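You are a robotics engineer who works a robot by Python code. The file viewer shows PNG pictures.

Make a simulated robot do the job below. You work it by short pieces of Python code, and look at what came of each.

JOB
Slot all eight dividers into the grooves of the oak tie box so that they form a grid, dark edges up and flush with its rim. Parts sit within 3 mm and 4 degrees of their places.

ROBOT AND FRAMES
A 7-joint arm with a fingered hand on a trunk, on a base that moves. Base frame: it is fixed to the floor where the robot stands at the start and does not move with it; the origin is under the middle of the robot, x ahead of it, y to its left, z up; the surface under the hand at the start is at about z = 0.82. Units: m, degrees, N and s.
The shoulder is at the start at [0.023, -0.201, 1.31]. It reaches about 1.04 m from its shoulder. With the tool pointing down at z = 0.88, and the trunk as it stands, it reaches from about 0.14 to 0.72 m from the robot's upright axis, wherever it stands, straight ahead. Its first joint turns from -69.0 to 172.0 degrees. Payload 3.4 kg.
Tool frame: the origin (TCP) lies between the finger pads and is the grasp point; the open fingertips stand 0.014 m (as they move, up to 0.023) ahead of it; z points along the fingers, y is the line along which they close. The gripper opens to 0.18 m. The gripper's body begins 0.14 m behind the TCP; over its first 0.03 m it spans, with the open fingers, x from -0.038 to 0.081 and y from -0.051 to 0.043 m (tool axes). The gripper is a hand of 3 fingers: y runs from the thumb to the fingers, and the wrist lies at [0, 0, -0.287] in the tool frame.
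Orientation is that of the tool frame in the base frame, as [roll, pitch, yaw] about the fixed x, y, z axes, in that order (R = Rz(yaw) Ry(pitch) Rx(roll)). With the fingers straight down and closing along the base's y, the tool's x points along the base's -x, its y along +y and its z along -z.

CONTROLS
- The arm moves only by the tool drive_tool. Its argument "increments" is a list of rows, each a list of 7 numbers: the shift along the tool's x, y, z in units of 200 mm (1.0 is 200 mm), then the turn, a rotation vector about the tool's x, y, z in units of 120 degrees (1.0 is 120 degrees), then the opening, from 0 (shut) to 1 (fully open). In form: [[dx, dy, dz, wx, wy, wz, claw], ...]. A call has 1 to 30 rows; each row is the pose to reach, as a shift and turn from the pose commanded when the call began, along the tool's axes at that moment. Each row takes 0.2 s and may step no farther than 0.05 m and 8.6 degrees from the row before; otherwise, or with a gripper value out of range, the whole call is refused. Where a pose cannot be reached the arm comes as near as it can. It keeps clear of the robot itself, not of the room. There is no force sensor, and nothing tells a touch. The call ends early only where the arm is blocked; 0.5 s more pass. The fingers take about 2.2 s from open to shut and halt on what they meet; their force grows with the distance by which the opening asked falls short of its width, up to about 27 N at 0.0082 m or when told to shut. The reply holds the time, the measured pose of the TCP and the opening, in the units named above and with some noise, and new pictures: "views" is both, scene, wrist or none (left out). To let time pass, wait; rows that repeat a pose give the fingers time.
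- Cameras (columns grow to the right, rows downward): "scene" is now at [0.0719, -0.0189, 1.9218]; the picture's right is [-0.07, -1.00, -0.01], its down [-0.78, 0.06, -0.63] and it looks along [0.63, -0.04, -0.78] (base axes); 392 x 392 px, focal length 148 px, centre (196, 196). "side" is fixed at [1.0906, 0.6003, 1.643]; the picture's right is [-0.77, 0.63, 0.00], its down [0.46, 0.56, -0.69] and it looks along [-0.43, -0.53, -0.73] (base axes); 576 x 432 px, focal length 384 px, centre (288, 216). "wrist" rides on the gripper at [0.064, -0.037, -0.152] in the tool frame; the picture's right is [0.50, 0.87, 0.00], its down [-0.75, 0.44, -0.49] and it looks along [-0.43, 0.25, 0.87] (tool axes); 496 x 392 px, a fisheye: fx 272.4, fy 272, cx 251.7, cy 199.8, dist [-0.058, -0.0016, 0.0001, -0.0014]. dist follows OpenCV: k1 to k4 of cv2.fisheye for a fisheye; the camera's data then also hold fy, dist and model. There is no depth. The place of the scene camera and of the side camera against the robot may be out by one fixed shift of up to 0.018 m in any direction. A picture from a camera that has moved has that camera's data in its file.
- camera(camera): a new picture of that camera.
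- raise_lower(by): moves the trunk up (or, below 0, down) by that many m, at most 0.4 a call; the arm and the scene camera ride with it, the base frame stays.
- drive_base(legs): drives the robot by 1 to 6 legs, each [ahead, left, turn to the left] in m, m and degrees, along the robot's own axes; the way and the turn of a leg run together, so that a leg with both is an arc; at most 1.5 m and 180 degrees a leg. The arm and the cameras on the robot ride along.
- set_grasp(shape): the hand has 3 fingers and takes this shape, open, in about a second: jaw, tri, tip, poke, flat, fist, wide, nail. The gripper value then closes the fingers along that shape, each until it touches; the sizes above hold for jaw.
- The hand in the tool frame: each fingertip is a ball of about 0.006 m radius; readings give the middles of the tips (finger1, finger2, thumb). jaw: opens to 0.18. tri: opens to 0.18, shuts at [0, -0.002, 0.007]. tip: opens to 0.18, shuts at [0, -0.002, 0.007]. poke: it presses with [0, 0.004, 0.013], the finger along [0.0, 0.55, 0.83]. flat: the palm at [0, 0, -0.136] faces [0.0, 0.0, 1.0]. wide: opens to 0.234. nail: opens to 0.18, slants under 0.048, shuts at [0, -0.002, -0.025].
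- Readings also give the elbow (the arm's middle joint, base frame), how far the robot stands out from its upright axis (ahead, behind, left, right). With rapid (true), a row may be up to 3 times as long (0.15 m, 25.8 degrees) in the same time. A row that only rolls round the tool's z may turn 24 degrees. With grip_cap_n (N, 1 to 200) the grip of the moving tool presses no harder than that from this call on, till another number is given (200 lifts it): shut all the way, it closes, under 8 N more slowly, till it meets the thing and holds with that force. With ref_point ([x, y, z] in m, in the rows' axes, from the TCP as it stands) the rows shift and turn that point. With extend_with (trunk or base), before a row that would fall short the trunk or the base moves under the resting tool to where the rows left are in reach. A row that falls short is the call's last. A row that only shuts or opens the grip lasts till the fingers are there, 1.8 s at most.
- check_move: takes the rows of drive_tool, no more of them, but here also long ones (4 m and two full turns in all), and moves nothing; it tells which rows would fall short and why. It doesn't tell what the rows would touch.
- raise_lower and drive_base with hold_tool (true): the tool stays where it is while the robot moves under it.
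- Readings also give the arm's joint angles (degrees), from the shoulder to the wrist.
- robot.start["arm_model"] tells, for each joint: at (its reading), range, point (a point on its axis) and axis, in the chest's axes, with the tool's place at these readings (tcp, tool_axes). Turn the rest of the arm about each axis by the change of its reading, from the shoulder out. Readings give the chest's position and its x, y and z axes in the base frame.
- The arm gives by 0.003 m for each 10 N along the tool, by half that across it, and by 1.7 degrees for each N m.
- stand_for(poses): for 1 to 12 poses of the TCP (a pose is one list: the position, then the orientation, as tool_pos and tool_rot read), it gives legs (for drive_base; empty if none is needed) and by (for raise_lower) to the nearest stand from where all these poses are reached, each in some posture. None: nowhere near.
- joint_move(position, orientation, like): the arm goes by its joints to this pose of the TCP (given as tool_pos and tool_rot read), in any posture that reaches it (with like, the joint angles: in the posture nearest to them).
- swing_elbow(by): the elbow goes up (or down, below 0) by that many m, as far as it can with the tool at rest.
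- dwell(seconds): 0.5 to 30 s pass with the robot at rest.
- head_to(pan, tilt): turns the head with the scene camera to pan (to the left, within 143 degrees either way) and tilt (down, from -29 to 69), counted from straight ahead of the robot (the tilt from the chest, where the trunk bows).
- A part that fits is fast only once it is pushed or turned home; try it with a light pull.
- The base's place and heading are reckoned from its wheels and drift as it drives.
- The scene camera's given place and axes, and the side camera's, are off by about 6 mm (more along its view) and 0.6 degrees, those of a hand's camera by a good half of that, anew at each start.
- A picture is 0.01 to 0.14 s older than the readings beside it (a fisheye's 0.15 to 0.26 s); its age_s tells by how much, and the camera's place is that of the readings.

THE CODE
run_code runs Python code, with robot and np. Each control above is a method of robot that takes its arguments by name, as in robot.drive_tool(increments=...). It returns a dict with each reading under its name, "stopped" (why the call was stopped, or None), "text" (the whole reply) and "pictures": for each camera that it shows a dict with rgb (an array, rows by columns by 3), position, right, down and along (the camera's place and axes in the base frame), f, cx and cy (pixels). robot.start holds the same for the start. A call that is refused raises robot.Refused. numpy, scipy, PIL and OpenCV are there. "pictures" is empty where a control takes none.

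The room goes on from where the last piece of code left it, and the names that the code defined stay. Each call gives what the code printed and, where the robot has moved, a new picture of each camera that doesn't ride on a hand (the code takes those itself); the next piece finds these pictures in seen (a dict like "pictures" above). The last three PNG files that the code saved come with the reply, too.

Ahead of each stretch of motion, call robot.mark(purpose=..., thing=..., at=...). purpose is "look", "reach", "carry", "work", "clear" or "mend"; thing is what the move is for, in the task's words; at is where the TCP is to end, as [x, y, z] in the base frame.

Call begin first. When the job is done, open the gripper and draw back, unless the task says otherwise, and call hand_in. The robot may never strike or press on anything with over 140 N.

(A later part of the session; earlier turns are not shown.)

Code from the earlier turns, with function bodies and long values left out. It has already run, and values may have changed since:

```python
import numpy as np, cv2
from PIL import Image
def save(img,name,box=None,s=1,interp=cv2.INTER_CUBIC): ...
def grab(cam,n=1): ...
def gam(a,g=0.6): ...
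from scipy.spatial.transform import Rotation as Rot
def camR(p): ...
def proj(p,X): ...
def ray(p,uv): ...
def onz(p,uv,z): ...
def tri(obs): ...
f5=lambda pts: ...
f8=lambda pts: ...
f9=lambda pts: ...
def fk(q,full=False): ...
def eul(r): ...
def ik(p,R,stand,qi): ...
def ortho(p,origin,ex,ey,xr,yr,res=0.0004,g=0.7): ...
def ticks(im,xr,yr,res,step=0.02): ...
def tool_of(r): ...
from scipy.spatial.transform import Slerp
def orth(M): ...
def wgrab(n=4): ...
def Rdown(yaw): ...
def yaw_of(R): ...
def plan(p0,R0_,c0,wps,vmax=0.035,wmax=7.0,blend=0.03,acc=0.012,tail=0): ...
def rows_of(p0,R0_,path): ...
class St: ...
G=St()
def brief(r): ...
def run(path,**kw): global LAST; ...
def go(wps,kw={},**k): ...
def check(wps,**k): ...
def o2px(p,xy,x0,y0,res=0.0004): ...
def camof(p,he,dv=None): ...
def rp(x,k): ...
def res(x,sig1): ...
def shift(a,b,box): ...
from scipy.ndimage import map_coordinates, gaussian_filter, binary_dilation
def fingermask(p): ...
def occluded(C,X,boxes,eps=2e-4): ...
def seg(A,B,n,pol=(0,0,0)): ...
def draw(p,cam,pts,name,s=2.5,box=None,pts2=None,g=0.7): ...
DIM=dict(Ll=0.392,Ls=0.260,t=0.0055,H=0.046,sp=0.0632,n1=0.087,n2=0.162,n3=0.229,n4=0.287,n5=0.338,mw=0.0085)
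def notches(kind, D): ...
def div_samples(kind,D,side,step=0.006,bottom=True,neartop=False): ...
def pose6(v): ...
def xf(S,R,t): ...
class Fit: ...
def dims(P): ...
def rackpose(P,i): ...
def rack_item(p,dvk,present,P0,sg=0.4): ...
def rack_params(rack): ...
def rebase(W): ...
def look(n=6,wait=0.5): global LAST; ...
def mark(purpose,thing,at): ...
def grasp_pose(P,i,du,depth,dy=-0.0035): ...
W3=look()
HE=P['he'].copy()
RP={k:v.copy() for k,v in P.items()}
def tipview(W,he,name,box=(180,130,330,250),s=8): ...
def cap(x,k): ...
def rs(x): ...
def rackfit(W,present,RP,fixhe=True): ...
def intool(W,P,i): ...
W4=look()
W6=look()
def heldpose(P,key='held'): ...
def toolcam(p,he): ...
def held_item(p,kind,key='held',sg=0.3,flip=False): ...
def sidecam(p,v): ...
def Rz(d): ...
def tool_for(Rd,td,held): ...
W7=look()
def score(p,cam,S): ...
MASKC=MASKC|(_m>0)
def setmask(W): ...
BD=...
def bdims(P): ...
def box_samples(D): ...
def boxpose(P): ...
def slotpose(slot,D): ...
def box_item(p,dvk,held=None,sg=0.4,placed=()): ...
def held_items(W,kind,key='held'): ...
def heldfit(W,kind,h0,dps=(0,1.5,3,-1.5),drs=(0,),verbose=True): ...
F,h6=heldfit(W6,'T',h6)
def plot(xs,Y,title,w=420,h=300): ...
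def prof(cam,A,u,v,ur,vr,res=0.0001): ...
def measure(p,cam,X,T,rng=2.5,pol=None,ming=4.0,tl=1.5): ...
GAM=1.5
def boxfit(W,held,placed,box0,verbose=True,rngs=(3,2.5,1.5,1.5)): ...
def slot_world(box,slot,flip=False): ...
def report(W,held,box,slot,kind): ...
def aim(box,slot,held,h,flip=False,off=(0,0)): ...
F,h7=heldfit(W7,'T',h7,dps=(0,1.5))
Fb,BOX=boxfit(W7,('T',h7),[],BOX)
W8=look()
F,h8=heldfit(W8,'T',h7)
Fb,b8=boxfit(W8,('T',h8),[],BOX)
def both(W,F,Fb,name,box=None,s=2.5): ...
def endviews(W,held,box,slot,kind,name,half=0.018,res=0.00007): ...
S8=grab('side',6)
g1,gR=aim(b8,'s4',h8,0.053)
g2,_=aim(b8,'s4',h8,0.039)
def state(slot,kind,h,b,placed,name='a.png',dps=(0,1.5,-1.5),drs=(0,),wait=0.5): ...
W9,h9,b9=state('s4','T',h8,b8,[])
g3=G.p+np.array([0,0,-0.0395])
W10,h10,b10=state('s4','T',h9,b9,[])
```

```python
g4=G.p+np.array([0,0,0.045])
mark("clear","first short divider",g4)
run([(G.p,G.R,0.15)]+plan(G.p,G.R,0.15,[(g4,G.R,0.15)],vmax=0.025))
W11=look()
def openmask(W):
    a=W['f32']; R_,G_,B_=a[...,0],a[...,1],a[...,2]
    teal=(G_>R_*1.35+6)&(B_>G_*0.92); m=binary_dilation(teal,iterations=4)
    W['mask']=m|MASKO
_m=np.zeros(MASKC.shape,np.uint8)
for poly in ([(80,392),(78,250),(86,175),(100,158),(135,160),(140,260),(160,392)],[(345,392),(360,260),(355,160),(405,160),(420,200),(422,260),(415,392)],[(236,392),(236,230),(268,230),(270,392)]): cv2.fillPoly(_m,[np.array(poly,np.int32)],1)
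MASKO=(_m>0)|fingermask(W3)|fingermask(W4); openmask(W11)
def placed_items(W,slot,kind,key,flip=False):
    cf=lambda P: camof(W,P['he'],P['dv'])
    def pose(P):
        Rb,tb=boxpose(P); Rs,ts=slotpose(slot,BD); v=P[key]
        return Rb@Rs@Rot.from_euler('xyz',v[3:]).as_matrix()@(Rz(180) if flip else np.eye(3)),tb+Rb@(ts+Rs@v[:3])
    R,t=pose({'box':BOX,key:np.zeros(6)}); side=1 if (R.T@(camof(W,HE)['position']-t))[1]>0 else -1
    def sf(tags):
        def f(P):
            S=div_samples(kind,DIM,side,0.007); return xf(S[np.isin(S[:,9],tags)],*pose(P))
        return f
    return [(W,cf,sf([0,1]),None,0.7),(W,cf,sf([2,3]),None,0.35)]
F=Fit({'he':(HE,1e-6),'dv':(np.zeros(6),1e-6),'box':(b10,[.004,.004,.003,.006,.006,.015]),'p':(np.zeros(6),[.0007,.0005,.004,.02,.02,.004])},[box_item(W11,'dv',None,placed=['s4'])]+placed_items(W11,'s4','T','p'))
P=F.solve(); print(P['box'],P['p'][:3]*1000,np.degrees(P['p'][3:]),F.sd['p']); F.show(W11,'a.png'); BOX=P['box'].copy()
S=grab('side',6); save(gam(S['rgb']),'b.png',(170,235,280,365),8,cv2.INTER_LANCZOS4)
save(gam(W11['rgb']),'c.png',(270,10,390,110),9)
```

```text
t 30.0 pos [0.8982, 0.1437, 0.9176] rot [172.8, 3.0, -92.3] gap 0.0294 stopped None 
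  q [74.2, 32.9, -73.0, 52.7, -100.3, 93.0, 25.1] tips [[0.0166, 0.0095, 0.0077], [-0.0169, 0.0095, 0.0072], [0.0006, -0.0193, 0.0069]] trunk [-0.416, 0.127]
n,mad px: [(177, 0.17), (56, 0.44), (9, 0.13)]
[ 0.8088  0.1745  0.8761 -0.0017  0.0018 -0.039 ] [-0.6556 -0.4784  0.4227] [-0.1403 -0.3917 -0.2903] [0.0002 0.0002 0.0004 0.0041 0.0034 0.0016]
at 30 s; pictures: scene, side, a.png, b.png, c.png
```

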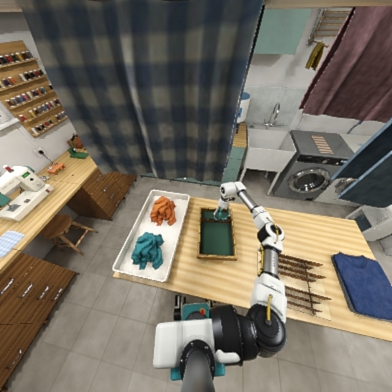

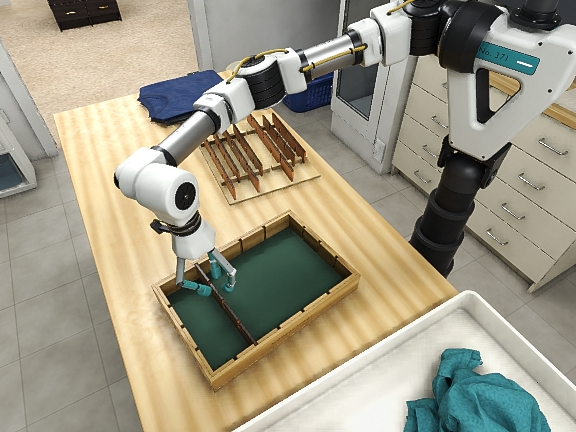

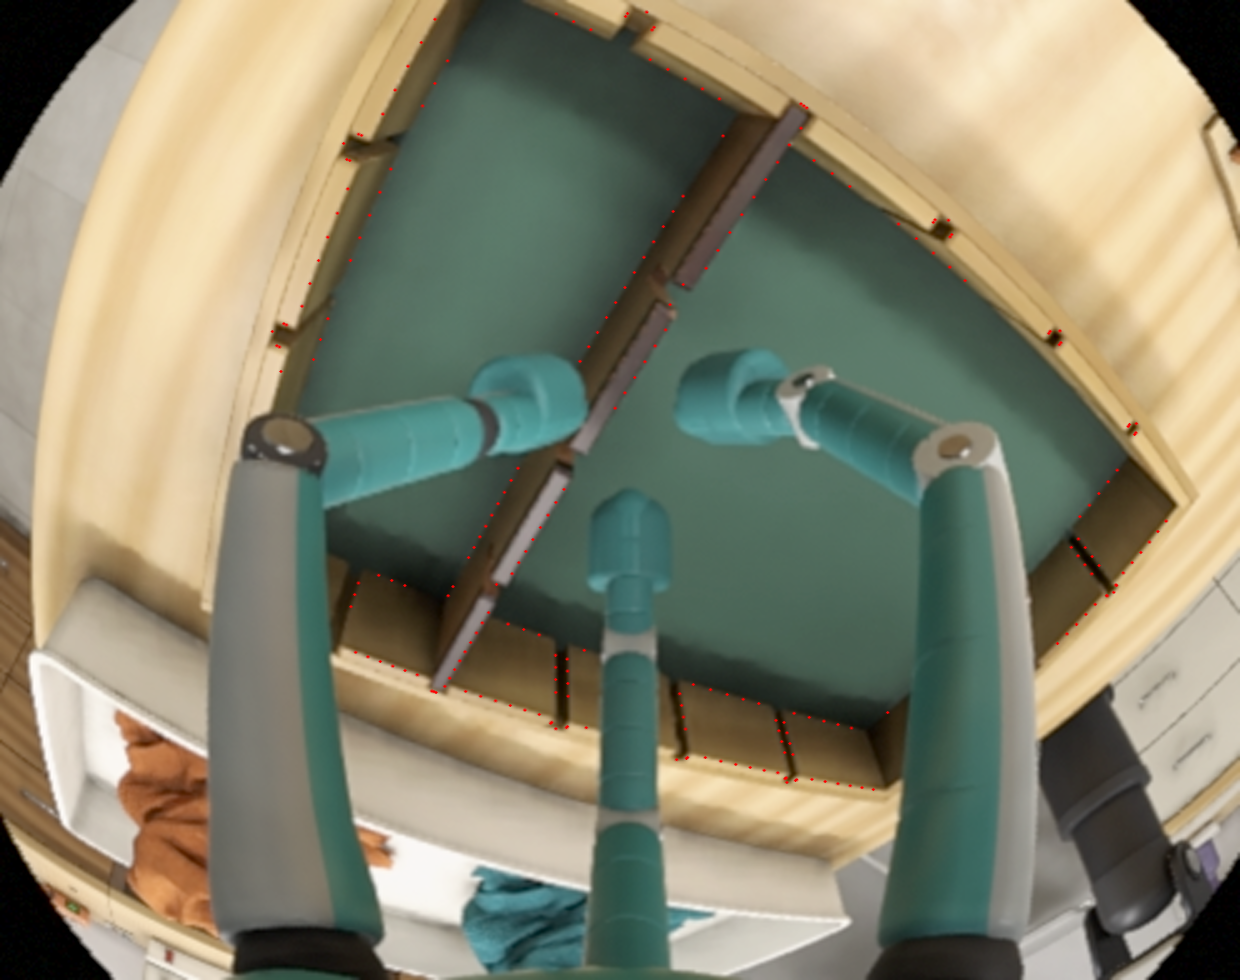

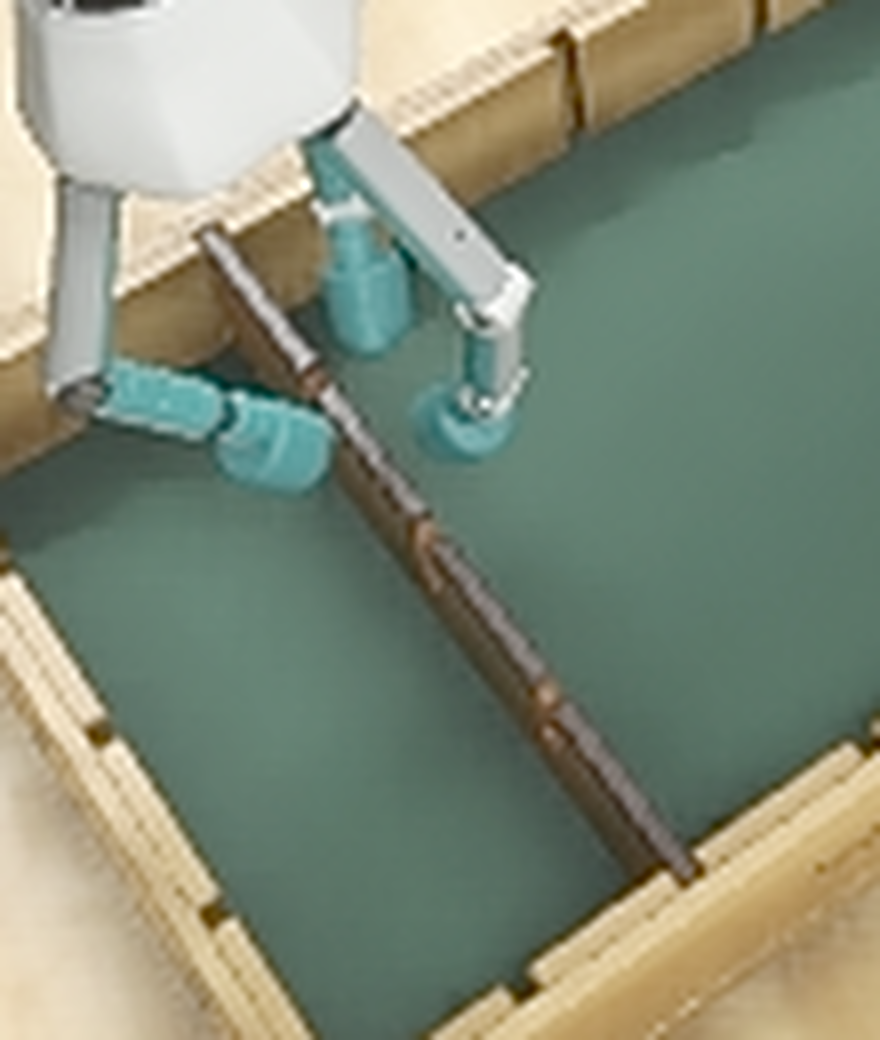

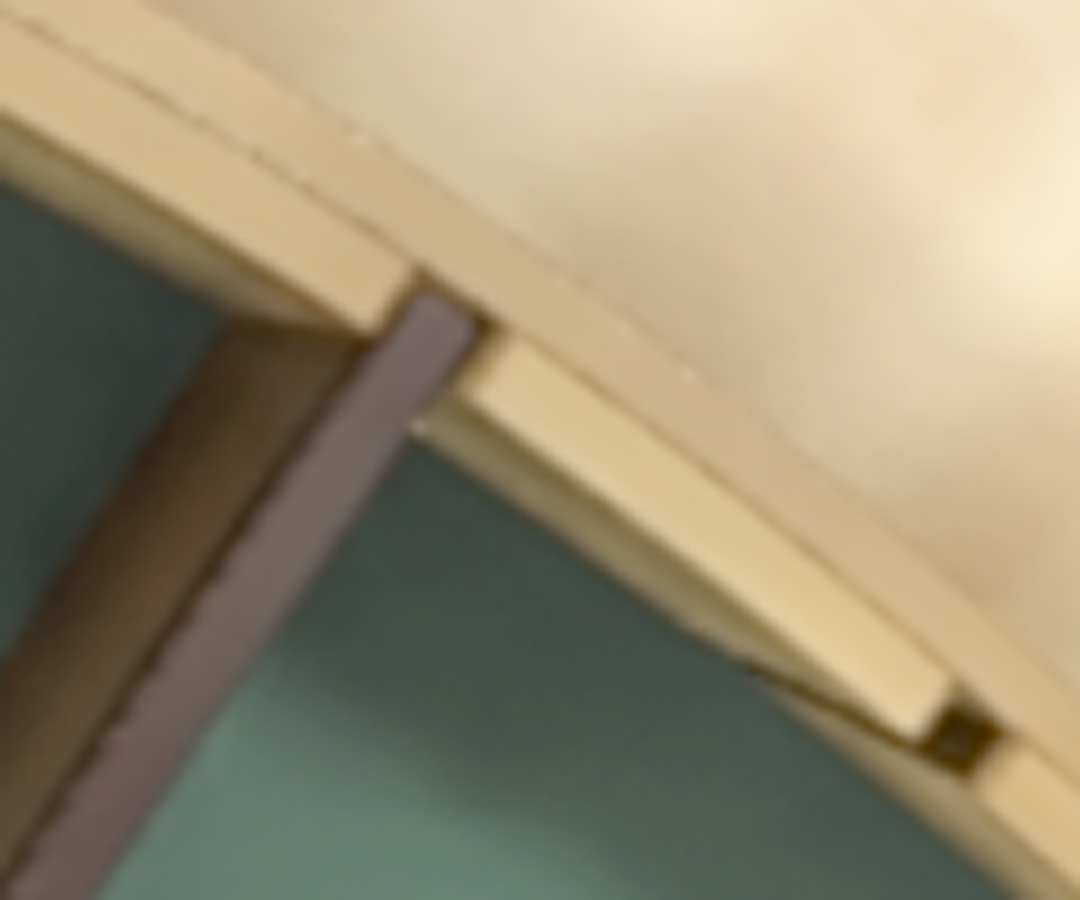

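```python
PLACEDL=['s4']; PRESENT=[0,1,2,3,5,6,7]
def arc(p0,R0_,p1,R1,zmid,c0,c1,f=(0.2,0.8)):
    sl=Slerp([0,1],Rot.from_matrix([R0_,R1])); w=[]
    for k in f:
        m=p0+(p1-p0)*k; m[2]=zmid; w.append((m,sl(k).as_matrix(),c0+(c1-c0)*k))
    return w+[(p1,R1,c1)]
def to_rack(i,du,thing,zmid=0.945,claw=0.105,dy=-0.0058,pre=[]):
    gp,gR=grasp_pose(RP,i,du,-0.030,dy=dy); mark("reach",thing,gp)
    p0,R0_,c0=(pre[-1][:3] if pre else (G.p,G.R,G.claw))
    w=arc(p0,R0_,gp,gR,zmid,c0,claw,f=(0.15,0.93))
    go(pre+w,vmax=0.045,acc=0.012,blend=0.05)
    W=look(); openmask(W); F,P=rackfit(W,PRESENT,RP); print('rack',P['rack'],P['dv'][3:]); tl,Rl,c=intool(W,P,i); print('divider in tool',tl*1000,'at x=0',c*1000,'yaw',np.degrees(Rl[1,0]),'lean',np.degrees(P['d%d'%i][3]))
    F.show(W,'a.png'); return W,P
rebase(W11)
W12,P12=to_rack(6,-0.028,"second short divider with top notches")
```

```text
t 35.5 pos [0.3921, -0.2801, 0.9001] rot [179.8, 0.2, -104.4] gap 0.0189 stopped None 
  q [60.7, 128.0, -100.9, 109.9, -82.7, 51.6, -3.2] tips [[0.0142, 0.0078, 0.0077], [-0.0157, 0.0079, 0.0067], [0.0, -0.0161, 0.007]] trunk [-0.416, 0.127]
n,mad px: [(253, 0.15)]
rack [ 0.4976 -0.2811  0.8724  1.3196] [-0.0009 -0.0008  0.    ]
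divider in tool [-27.3652  -5.8979  27.8852] at x=0 [ 0.     -5.8516 27.8133] yaw -0.09689685549657236 lean -0.3428026498930436
at 36 s; pictures: scene, side, a.png
```

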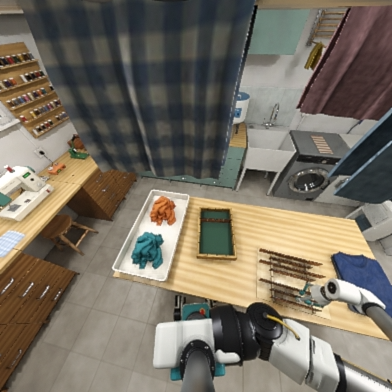

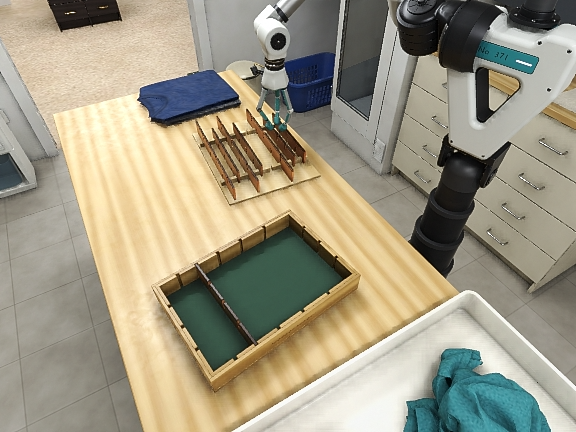

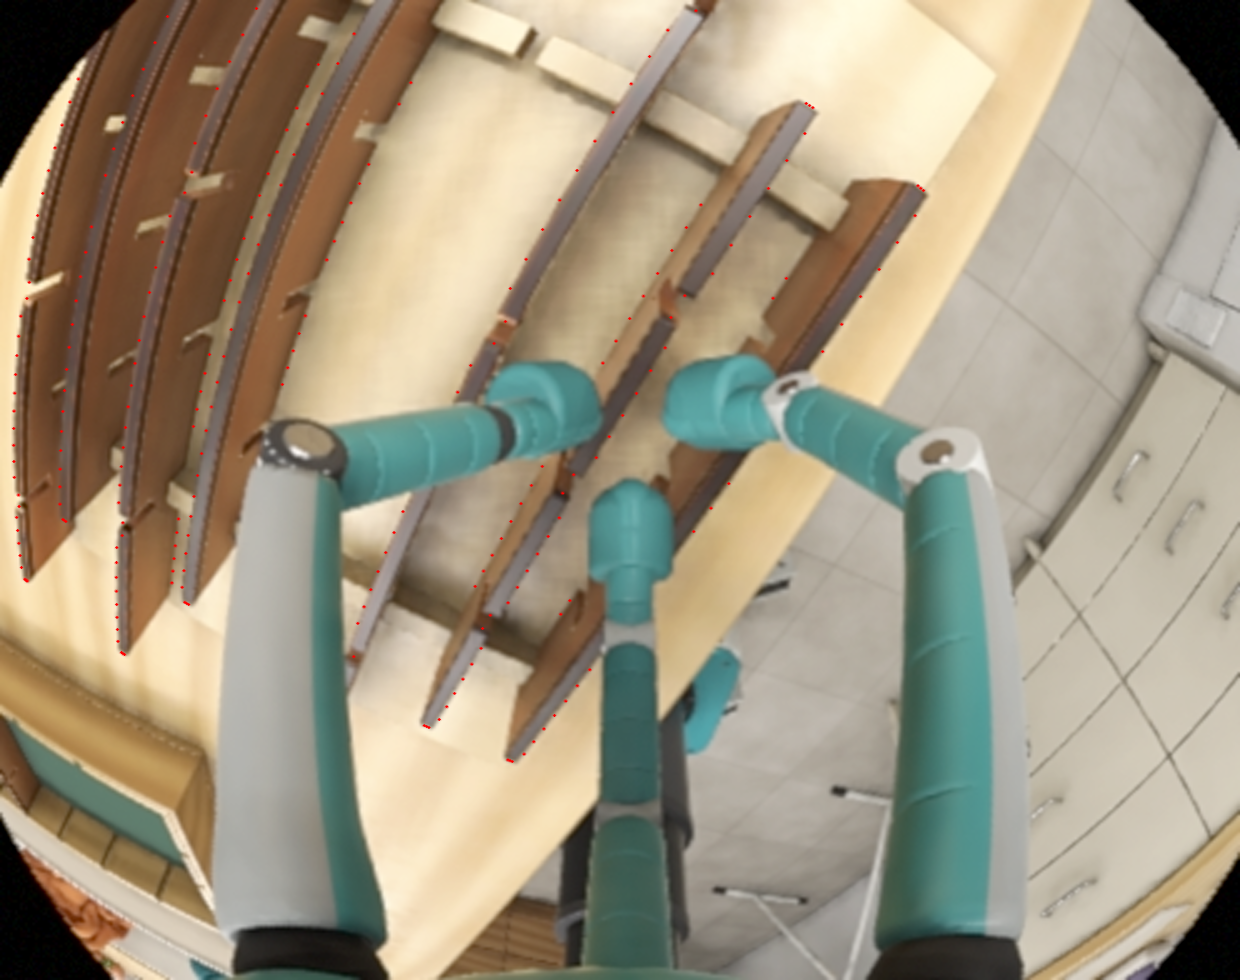

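```python
def grip(W,P,i,thing,dy=-0.0058,ztop=-0.004):
    tl,Rl,c=intool(W,P,i); d=W['tR']@np.array([0,c[1]-dy,0]); d[2]=0
    gp=G.p+d+np.array([0,0,-(c[2]-ztop)]); mark("reach",thing,gp)
    w=[(G.p+d+[0,0,-0.010],G.R,G.claw),(gp,G.R,G.claw,0.008)] if np.linalg.norm(d)>0.0004 else [(gp,G.R,G.claw,0.01)]
    path=plan(G.p,G.R,G.claw,w,vmax=0.012,acc=0.008); path+=[(gp,G.R,G.claw),(gp,G.R,0.0)]
    r=run(path); return 0.005<r['finger_gap']<0.011 and not r['stopped']
def carry(slot,hpred,thing,flip=False,h=0.070,zmid=0.965,f=(0.12,0.9)):
    gp,gR=aim(BOX,slot,hpred,h,flip); mark("carry",thing,gp)
    up=G.p+[0,0,0.022]; up2=G.p.copy(); up2[2]=zmid-0.005
    w=[(up,G.R,0.0,0.01),(up2,G.R,0.0,0.03)]+arc(up2,G.R,gp,gR,zmid,0.0,0.0,f=(f[1],))
    return go(w,vmax=0.04,acc=0.01,blend=0.03,wmax=6.0)
ok=grip(W12,P12,6,"second short divider with top notches"); print(ok)
if ok:
    PRESENT.remove(6); carry('s2',h8,"second short divider to the second grooves")
    W13,h13,b13=state('s2','T',h8,BOX,PLACEDL,drs=(0,-2))
```

```text
t 38.5 pos [0.392, -0.279, 0.8683] rot [179.8, 0.2, -104.4] gap 0.0071 stopped None 
  q [61.7, 125.0, -105.1, 108.2, -84.6, 48.2, -1.9] tips [[0.0034, 0.0026, 0.0065], [-0.0038, 0.0021, 0.0068], [0.0, -0.0108, 0.0061]] trunk [-0.416, 0.127]
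True
t 44.1 pos [0.7728, 0.1499, 0.9415] rot [173.1, 3.5, -91.8] gap 0.0079 stopped None 
  q [66.5, 47.0, -67.1, 86.9, -99.5, 96.6, 43.2] tips [[0.0028, 0.0018, 0.0054], [-0.0034, 0.0017, 0.0058], [-0.0008, -0.0104, 0.005]] trunk [-0.416, 0.127]
tool err [-0.1  1.6 -0.2] [ 0.18 -0.09  0.33]
held [-27.4361  -2.4179  -4.2123] [4.9998 2.707  0.9609] score 59 n 52 mad 0.22 ends [ 0.02 -0.04 -0.04  0.03  0.02  0.01] notch [ 0.34 -0.04 -0.2  -1.19  1.33]
box [809.6051 174.9328 875.838 ] [-0.0158  0.0861 -2.2976] sd [0.12 0.1  0.1 ] n 200 mad 0.27
  top    along -0.2 | across -0.0 -0.8 | height 69.7 72.1
  bottom along 0.2 | across 1.6 0.9 | height 20.0 22.4
at 45 s; pictures: scene, side, a.png
```

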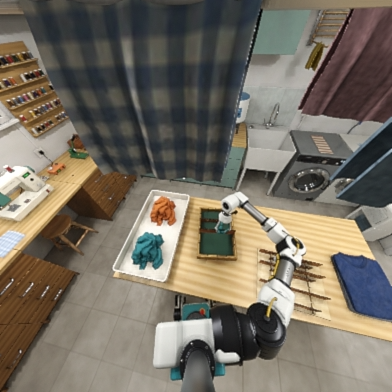

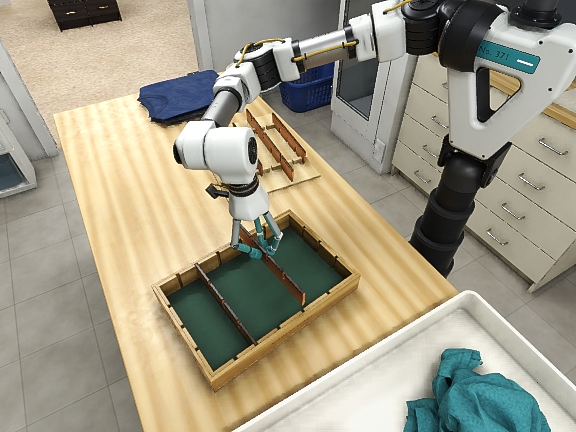

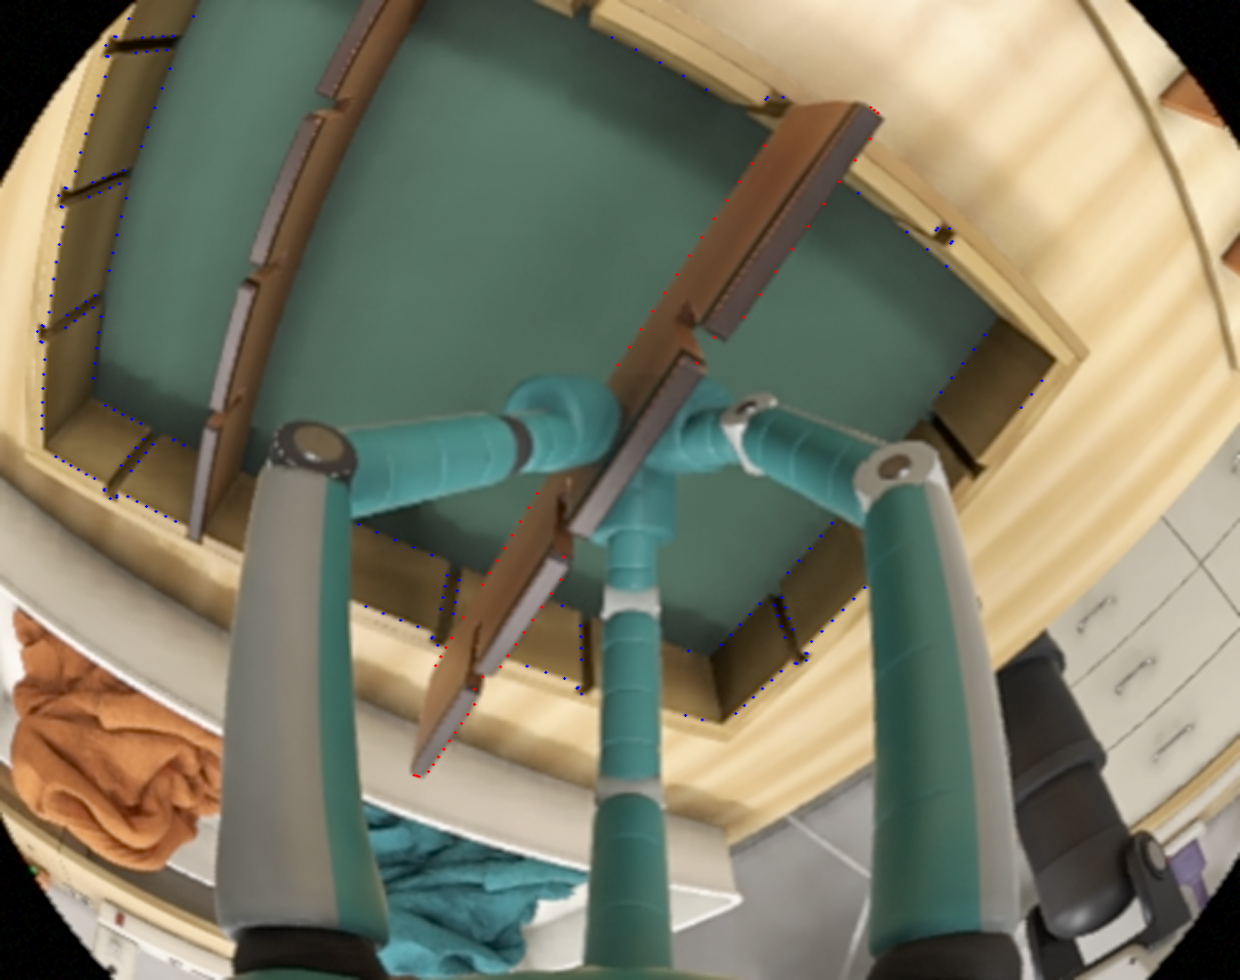

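```python
views=[(W7,('T',h7),[]),(W8,('T',h8),[]),(W9,('T',h9),['s4']),(W10,('T',h10),['s4']),(W11,None,['s4']),(W13,('T',h13),['s4'])]
par={'he':(HE,[1e-6]*3+[.002]*3),'box':(BOX,[.004,.004,.003,.002,.002,.015])}
for k in ('a','b','gd','gw','gm','Hb','gs','g1','g2','g3','g4','g5'): par[k]=(BD[k],0.002)
for j in range(len(views)): par['v%d'%j]=(np.zeros(6),[.0007]*3+[.0015]*3)
F=Fit(par,[box_item(W,'v%d'%j,h,placed=pl) for j,(W,h,pl) in enumerate(views)])
F.extra=lambda P: np.array([(P['b'][0]+P['a'][0]-BD['a']-BD['b'])/0.0005])
P=F.solve(rngs=(2.5,1.5))
for k in P: print(k,P[k]*1000,(F.sd[k]*1000).round(2))
for tag in (10,11,12,13,14):
    print(tag,[round(float(np.std(r[m[2]&(it[2](P)[:,9]==tag)])),2) for r,m,it in zip(F.res,F.M,F.items)])
```

```text
n,mad px: [(180, 0.22), (175, 0.18), (164, 0.16), (189, 0.2), (174, 0.15), (201, 0.17)]
he [-0.0088  0.1212 -0.1365  5.4892  5.795  -0.2492] [0.   0.   0.   1.41 1.45 1.87]
box [809.3111 174.6213 875.9264  -1.5495   2.2819 -38.7383] [0.47 0.48 0.45 1.44 1.41 1.96]
a [189.8285] [0.28]
b [124.2913] [0.19]
gd [7.1446] [0.07]
gw [6.968] [0.1]
gm [7.4913] [0.07]
Hb [49.9052] [0.11]
gs [62.544] [0.11]
g1 [-108.551] [0.21]
g2 [-33.9631] [0.13]
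g3 [32.6017] [0.12]
g4 [90.9969] [0.27]
g5 [141.1492] [0.23]
v0 [ 0.2278  0.3468 -0.5823 -0.2912 -1.1067  0.2352] [0.31 0.32 0.32 0.92 0.87 0.72]
v1 [ 0.6676 -0.8396  0.5567 -0.84    1.3389  0.4502] [0.3  0.3  0.31 0.86 0.84 0.7 ]
v2 [-0.0876  0.2872 -0.0385  0.2905 -0.4856 -0.1559] [0.3  0.3  0.3  0.85 0.83 0.7 ]
v3 [-0.36    0.3879  0.2639  0.1252  0.4569 -0.8934] [0.3  0.3  0.31 0.81 0.79 0.7 ]
v4 [ 0.2062 -0.0546 -0.1135  1.0334 -0.28   -0.405 ] [0.3  0.3  0.3  0.85 0.83 0.71]
v5 [-0.6697 -0.1289 -0.0743 -0.4469 -0.2181  0.6682] [0.35 0.37 0.34 0.93 0.86 0.72]
10 [0.08, 0.12, 0.11, 0.13, 0.09, 0.12]
11 [0.26, 0.44, 0.17, 0.15, 0.19, 0.31]
12 [0.5, 0.31, 0.25, 0.37, 0.35, 0.31]
13 [0.24, 0.24, 0.2, 0.23, 0.19, 0.29]
14 [0.12, 0.1, 0.17, 0.14, 0.14, 0.15]
at 45 s; pictures: none, as the robot has not moved
```

```python
for k in ('a','b','gd','gw','gm','Hb','gs','g1','g2','g3','g4','g5'): BD[k]=float(P[k][0])
BOX=P['box'].copy()
Fb,b13=boxfit(W13,('T',h13),PLACEDL,BOX); report(W13,h13,b13,'s2','T')
def approach(W,h,b,slot,thing,top,flip=False,off=(0,0),lead=0.006,v=0.008):
    rebase(W); gp,gR=aim(b,slot,h,top,flip,off); mark("carry",thing,gp)
    return go([(gp+[0,0,lead],gR,0.0),(gp,gR,0.0)],vmax=v,acc=0.008,blend=0.003)
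approach(W13,h13,b13,'s2',"second short divider to the second grooves",0.054)
W14,h14,b14=state('s2','T',h13,BOX,PLACEDL); endviews(W14,h14,b14,'s2','T','b.png')
```

```text
box [809.9013 174.8053 876.0208] [-0.0505  0.1823 -2.2504] sd [0.11 0.09 0.09] n 200 mad 0.17
  top    along -0.1 | across 0.3 -0.7 | height 69.4 72.0
  bottom along 0.3 | across 1.9 0.9 | height 19.7 22.3
t 45.7 pos [0.773, 0.1487, 0.926] rot [174.4, 3.1, -91.7] gap 0.0079 stopped None 
  q [65.2, 47.4, -67.6, 87.9, -101.2, 94.4, 43.6] tips [[0.0028, 0.0018, 0.0054], [-0.0034, 0.0017, 0.0058], [-0.0008, -0.0104, 0.005]] trunk [-0.416, 0.127]
tool err [ 1.   0.  -0.4] [ 0.33  0.39 -0.24]
held [-26.5906  -2.1538  -2.8374] [5.1132 1.9322 1.1555] score 61 n 56 mad 0.39 ends [-0.01 -0.06 -0.08  0.06 -0.04 -0.06] notch [ 0.2   0.18 -0.15 -0.6  -0.03  0.46]
box [811.5114 174.862  875.6412] [-0.0088  0.1811 -2.2964] sd [0.13 0.09 0.09] n 190 mad 0.20
  top    along -0.9 | across 1.9 -0.3 | height 50.3 55.0
  bottom along 0.0 | across 2.1 0.0 | height 0.6 5.3
at 46 s; pictures: scene, side, a.png, b.png
```

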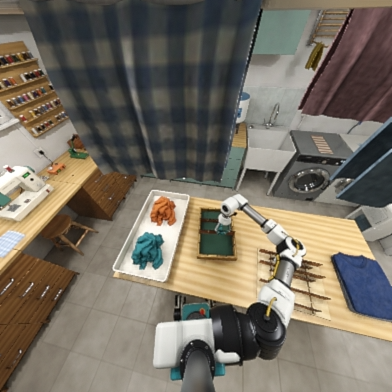

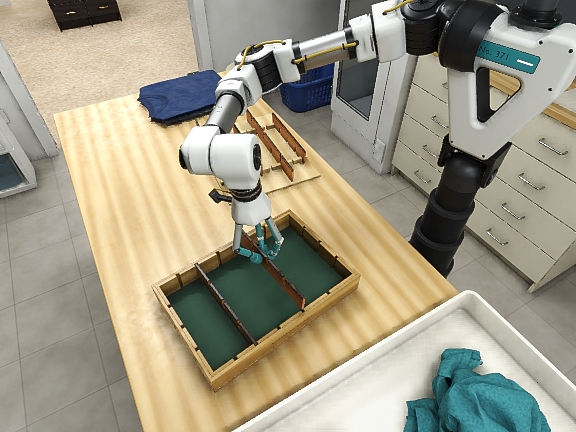

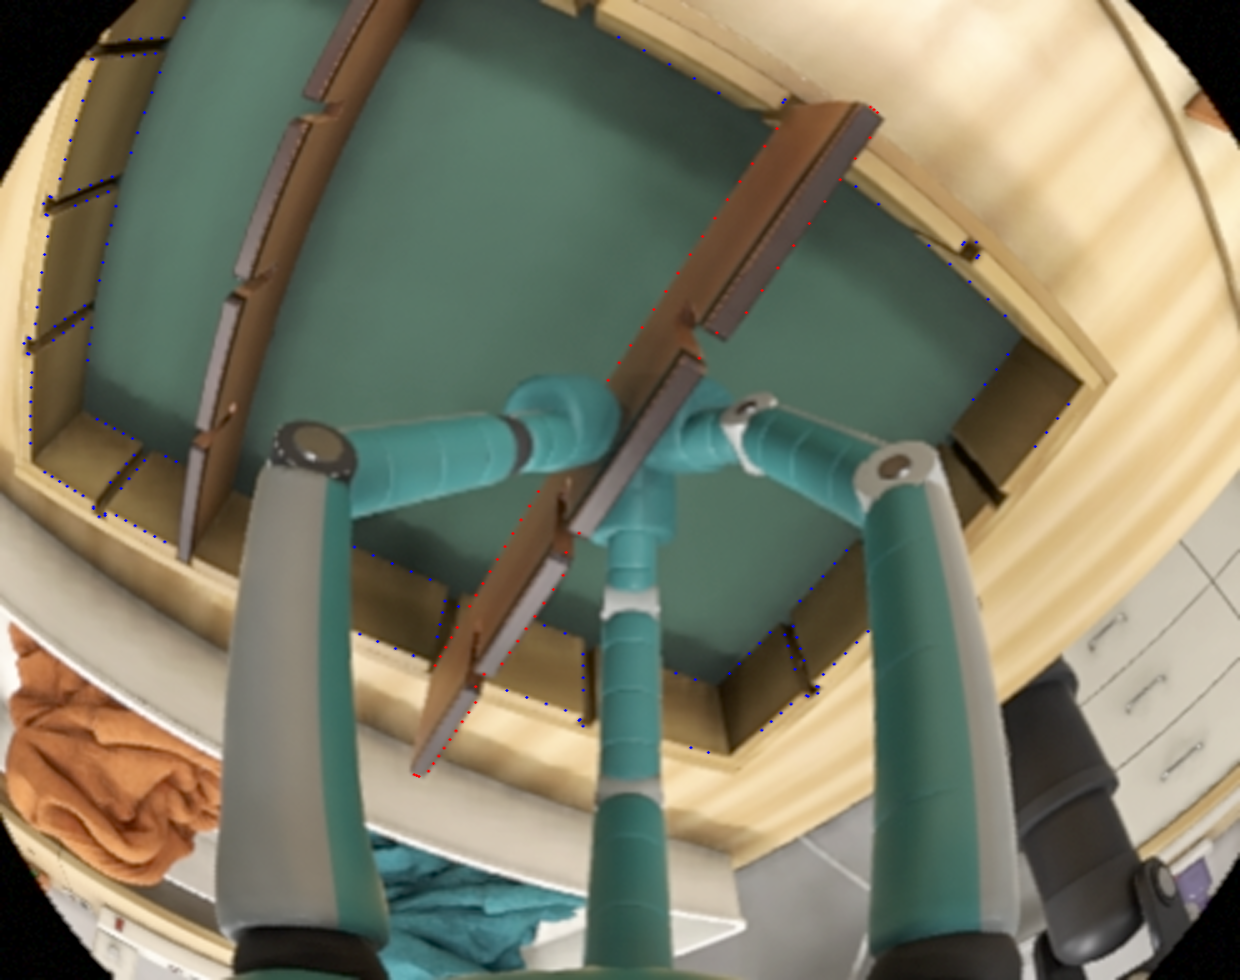

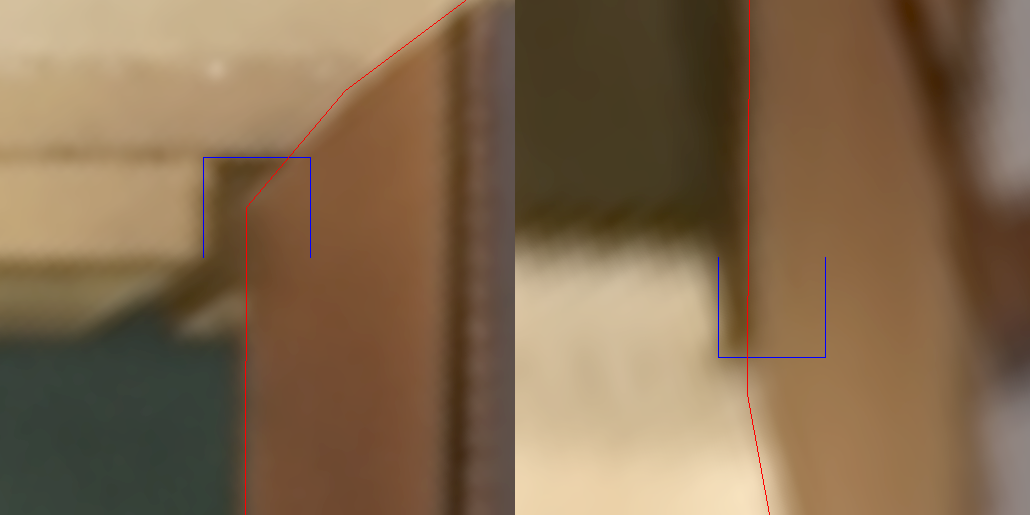

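```python
ims=[]
for W,h in ((W6,h6),(W13,h13),(W14,h13)):
    Rh,th=heldpose({'held':h}); ct=toolcam(W,HE)
    a=W['f32']; ch=np.clip(170+5*(a[...,2]-a[...,1]),0,255); q=dict(ct); q['rgb']=np.repeat(ch[...,None],3,2).astype(np.uint8)
    for c,g in ((ct,0.6),(q,1.0)): ims.append(ticks(ortho(c,th,Rh[:,0],-Rh[:,1],(-0.14,0.14),(-0.012,0.02),0.00022,g),(-0.14,0.14),(-0.012,0.02),0.00022,0.01))
Image.fromarray(np.vstack(ims)).save('a.png')
```

```text
at 46 s; pictures: a.png
```

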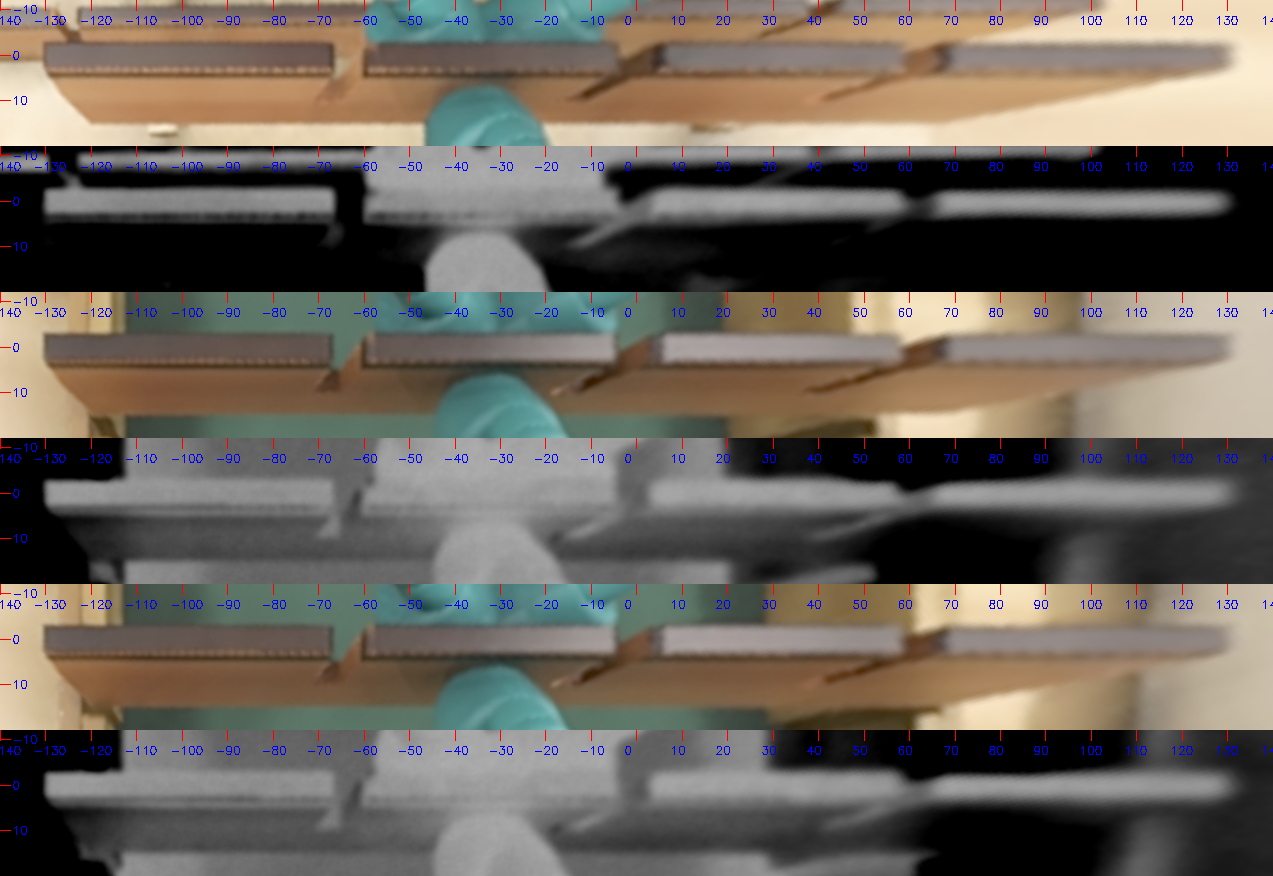

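```python
_measure0=measure
def measure(p,cam,X,T,rng=2.5,pol=None,ming=4.0,tl=1.5):
    val=np.zeros(len(X),bool) if pol is None else np.linalg.norm(pol,axis=1)>5
    uvm,n,b,ok=_measure0(p,cam,X,T,rng,None if pol is None else np.where(val[:,None],0,pol),ming,tl)
    if val.any():
        uv=proj(cam,X[val]); nn=n[val]; t=np.c_[nn[:,1],-nn[:,0]]; st=.125; s=np.arange(-rng-2,rng+2+1e-6,st); offs=np.linspace(-3,3,9)
        Q=uv[:,None,None,:]+s[None,:,None,None]*nn[:,None,None,:]+offs[None,None,:,None]*t[:,None,None,:]
        pr=np.log(np.maximum(map_coordinates(p['spl'][0],[Q[...,1],Q[...,0]],order=3,prefilter=False,mode='nearest').mean(2),1))/GAM
        k=12; dep=np.minimum(pr[:,:-2*k],pr[:,2*k:])-pr[:,k:-k]; cur=(pr[:,:-2*k]+pr[:,2*k:])/2-pr[:,k:-k]; ss=s[k:-k]
        sc=np.where((np.abs(ss)<=rng)[None],cur*np.exp(-0.5*(ss/(rng*1.2))**2),-9); j=sc.argmax(1); i=np.arange(len(uv))
        for _ in range(4):
            j=np.clip(j,1,len(ss)-2); j=j+(cur[i,j+1]>cur[i,j]).astype(int)-(cur[i,j-1]>cur[i,j]).astype(int)
        j=np.clip(j,1,len(ss)-2); uvm[val]=uv+nn*ss[j][:,None]; b[val]=cur[i,j]*100
        h,w=p['f32'].shape[:2]; ui=np.clip(np.round(uv).astype(int),0,[w-1,h-1])
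        ok[val]=(dep[i,j]>0.03)&(uv[:,0]>4)&(uv[:,0]<w-5)&(uv[:,1]>4)&(uv[:,1]<h-5)&~p['mask'][ui[:,1],ui[:,0]]
    return uvm,n,b,ok
DIM.update(vz=0.003,mn=0.0042)
def held_samples(kind,D,xc):
    """camera on the -y side, at x=xc along the divider"""
    S=div_samples(kind,D,-1,0.007); S=S[S[:,9]!=3]; L,nt,nb=notches(kind,D); L0,nt0,_=notches(kind,DIM); t=D['t']/2
    V=S[S[:,9]==0].copy(); V[:,1]=-t; V[:,2]=-D['vz']; V[:,6:9]=[0,0,9]; V[:,9]=5; out=[S,V]
    for x,x0 in zip(nt,nt0):
        sg=-np.sign(x0-xc); a=seg([x+sg*D['mn'],-t*.4,0],[x+sg*D['mn'],t*.4,0],2); out.append(np.c_[a,np.full(len(a),3)])
    return np.vstack(out)
def held_items(W,kind,key='held',h0=None):
    cf=lambda P: toolcam(W,P['he']); xc=-(0.064-(h0[0] if h0 is not None else -0.028))
    def sf(tags):
        def f(P):
            S=held_samples(kind,dims(P),xc); return xf(S[np.isin(S[:,9],tags)],*heldpose(P,key))
        return f
    return [(W,cf,sf([1]),None,0.5),(W,cf,sf([2]),None,0.35),(W,cf,sf([3]),None,0.3),(W,cf,sf([5]),None,0.5),(W,cf,sf([0]),None,2.0)]
W6['mask']=MASKC
vs=[(W6,h6),(W7,h7),(W8,h8),(W9,h9),(W13,h13),(W14,h13)]
par={'he':(HE,1e-6),'vz':(0.003,.002),'mn':(0.0042,.001),'sp':(0.0626,.0002),'t':(0.0061,0.0001)}; items=[]
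for j,(W,h) in enumerate(vs): par['h%d'%j]=(h,[.003,.003,.003,.1,.05,.05]); items+=held_items(W,'T','h%d'%j,h)
F=Fit(par,items); P=F.solve(rngs=(2.5,1.5,1.5),fs=1.5)
for k in P:
    if k[0]=='h' and k!='he': print(k,P[k][:3]*1000,np.degrees(P[k][3:]),(F.sd[k][:3]*1000).round(2),np.degrees(F.sd[k][3:]).round(2))
    else: print(k,P[k]*1000)
for j in range(6): print([F.res[5*j+q][F.M[5*j+q][2]].round(1).tolist() for q in (1,2,3)])
```

```text
n,mad px: [(31, 0.07), (6, 0.07), (6, 0.36), (22, 0.01), (26, 0.64), (30, 0.16), (6, 0.09), (6, 0.17), (30, 0.16), (26, 0.84), (31, 0.16), (6, 0.14), (6, 0.35), (34, 0.18), (26, 0.89), (31, 0.12), (6, 0.15), (6, 0.34), (34, 0.18), (26, 0.86), (26, 0.15), (6, 0.11), (6, 0.51), (33, 0.2), (26, 0.88), (30, 0.1), (6, 0.05), (6, 0.45), (30, 0.18), (26, 0.9)]
he [-0.0088  0.1212 -0.1365  5.0263  5.6356 -0.3809]
vz [3.3661]
mn [4.0974]
sp [62.6228]
t [6.1032]
h0 [-29.4328  -1.9106  -5.3426] [5.265  2.9289 0.0902] [0.19 0.17 0.36] [0.22 0.21 0.06]
h1 [-28.9085  -1.1618  -4.1455] [6.7687 2.7299 0.4188] [0.19 0.18 0.35] [0.23 0.21 0.06]
h2 [-29.0125  -1.07    -3.5735] [6.819  3.3657 0.3345] [0.19 0.18 0.36] [0.23 0.21 0.06]
h3 [-28.9835  -1.4311  -3.7802] [6.6325 3.2327 0.9878] [0.19 0.18 0.35] [0.23 0.21 0.06]
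h4 [-27.4062  -2.3761  -3.9875] [4.9048 2.6599 0.9062] [0.22 0.17 0.4 ] [0.22 0.23 0.06]
h5 [-27.0424  -2.2901  -3.466 ] [4.9672 2.3253 1.0109] [0.21 0.17 0.36] [0.21 0.21 0.06]
[[-0.0, 0.0, -0.0, -0.1, -0.1, -0.1], [-0.1, 0.1, -0.5, -0.1, 0.4, 0.4], [0.1, -0.0, -0.0, -0.0, -0.0, -0.0, -0.0, -0.0, -0.0, -0.1, -0.1, -0.1, -0.3, -0.1, -0.0, 0.0, 0.0, -0.1, 0.0, 0.1, 0.1, 0.1]]
[[-0.0, 0.0, 0.0, 0.1, -0.2, -0.4], [-0.1, 0.0, -0.0, -0.2, 0.4, 0.3], [0.3, 0.1, 0.1, 0.0, 0.0, 0.0, 0.0, -0.1, -0.1, -0.1, -0.1, -0.1, -0.1, -0.1, -0.1, -0.1, 0.0, -0.1, -0.1, -0.1, -0.1, 0.0, 0.0, 0.0, 0.0, 0.0, 0.1, 0.3, 0.4, 0.1]]
[[-0.1, -0.0, -0.0, 0.2, 0.1, 0.1], [0.2, 0.3, -0.2, -0.2, -0.3, 0.1], [0.1, 0.1, -0.0, -0.0, -0.0, -0.1, -0.1, -0.1, -0.0, -0.1, -0.0, -0.3, -0.1, -0.0, -0.1, -0.0, -0.0, -0.1, -0.1, -0.1, -0.1, -0.1, 0.0, 0.0, 0.0, 0.3, 0.1, 0.3, 0.3, 0.3, 0.3, 0.3, 0.3, 0.5]]
[[-0.1, -0.1, -0.1, 0.4, 0.2, 0.1], [0.2, 0.3, -0.1, -0.1, -0.3, -0.3], [0.1, 0.1, 0.0, 0.0, 0.0, -0.1, 0.0, -0.1, -0.1, -0.1, 0.0, 0.0, 0.1, 0.0, 0.0, 0.0, 0.0, -0.1, -0.1, -0.1, -0.2, -0.2, -0.1, 0.0, 0.0, -0.1, 0.0, 0.1, 0.3, 0.3, 0.3, 0.3, 0.3, 0.5]]
[[0.1, 0.1, 0.1, -0.1, -0.1, -0.1], [-0.3, -0.2, 1.2, 1.3, 0.4, -0.1], [0.3, 0.1, 0.1, 0.0, -0.0, -0.1, -0.0, -0.1, -0.1, -0.1, -0.1, -0.1, -0.0, -0.3, -0.0, -0.0, -0.1, -0.3, -0.1, -0.1, -0.3, -0.1, -0.0, 0.2, 0.4, 0.4, 0.2, 0.1, 0.1, 0.2, 0.4, 0.2, 0.5]]
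[[0.1, 0.0, 0.0, 0.1, -0.0, -0.0], [-1.2, -1.2, 0.2, 0.4, -0.1, -0.1], [0.2, 0.2, 0.1, -0.0, 0.0, -0.1, 0.0, -0.1, -0.1, -0.1, -0.1, -0.1, 0.0, -0.2, 0.0, 0.0, -0.1, -0.1, -0.2, -0.1, -0.2, -0.2, 0.0, 0.1, 0.2, 0.4, 0.3, 0.3, 0.3, 0.4]]
at 46 s; pictures: none, as the robot has not moved
```

```python
for k in ('vz','mn','t'): DIM[k]=float(P[k][0])
def heldfit(W,kind,h0,dps=(0,1.5,-1.5),drs=(0,),verbose=True):
    best=None
    for dp in dps:
      for dr in drs:
        h=np.array(h0,float); Rr=Rot.from_euler('xyz',[dr,dp,0],degrees=True); c=np.array([0,-0.003,0.007])
        h[:3]=c+Rr.apply(h[:3]-c); h[3:]=(Rr*Rot.from_euler('xyz',h[3:])).as_euler('xyz')
        F=Fit({'he':(HE,1e-6),'held':(h,[.003,.003,.002,.1,.05,.05])},held_items(W,kind,'held',h0)); P=F.solve(rngs=(5,2.5,1.5,1.5),verbose=False,fs=1.2)
        s=sum((np.exp(-(r[m[2]]/0.5)**2)).sum()*w for r,m,w in zip(F.res,F.M,(1,3,3,1,0.3)))
        if best is None or s>best[0]: best=(s,F,P)
    s,F,P=best
    if verbose: print('held',(P['held'][:3]*1000).round(2),np.degrees(P['held'][3:]).round(2),'score %.0f'%s,'n',[int(m[2].sum()) for m in F.M],'mad',[round(float(1.48*np.median(np.abs(F.res[q][F.M[q][2]]))),2) for q in (0,3)],'ends',F.res[1][F.M[1][2]].round(1),'notch',F.res[2][F.M[2][2]].round(1))
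    return F,P['held'].copy()
h14=(P['h4']+P['h5'])/2; report(W14,h14,b14,'s2','T')
rebase(W14); gp,gR=aim(b14,'s2',h14,0.0525); mark("carry","second short divider to the second grooves",gp)
run([(gp,gR,0.0)])
W15,h15,b15=state('s2','T',h14,BOX,PLACEDL); endviews(W15,h15,b15,'s2','T','b.png')
```

```text
top    along -0.3 | across 1.0 0.1 | height 52.5 54.7
  bottom along 0.1 | across 1.4 0.5 | height 2.7 5.0
t 46.8 pos [0.7731, 0.1481, 0.9237] rot [174.9, 2.5, -91.8] gap 0.0079 stopped None 
  q [65.3, 47.3, -67.8, 88.3, -101.8, 94.3, 44.0] tips [[0.0028, 0.0018, 0.0054], [-0.0034, 0.0017, 0.0058], [-0.0008, -0.0104, 0.005]] trunk [-0.416, 0.127]
tool err [-1.5 -0.1 -0.8] [-0.06 -0.06 -0.12]
held [-26.86  -2.21  -3.26] [5.01 2.19 1.03] score 95 n [30, 6, 6, 32, 25] mad [0.07, 0.23] ends [ 0.  -0.  -0.1  0.1  0.   0. ] notch [ 0.   0.1 -0.1  0.  -0.1 -0. ]
box [810.2446 175.2127 874.9679] [-0.1652  0.0755 -2.2208] sd [0.14 0.08 0.09] n 189 mad 0.17
  top    along -0.9 | across 0.9 -0.4 | height 51.1 52.8
  bottom along -0.6 | across 0.9 -0.4 | height 1.3 3.1
at 47 s; pictures: scene, side, a.png, b.png
```

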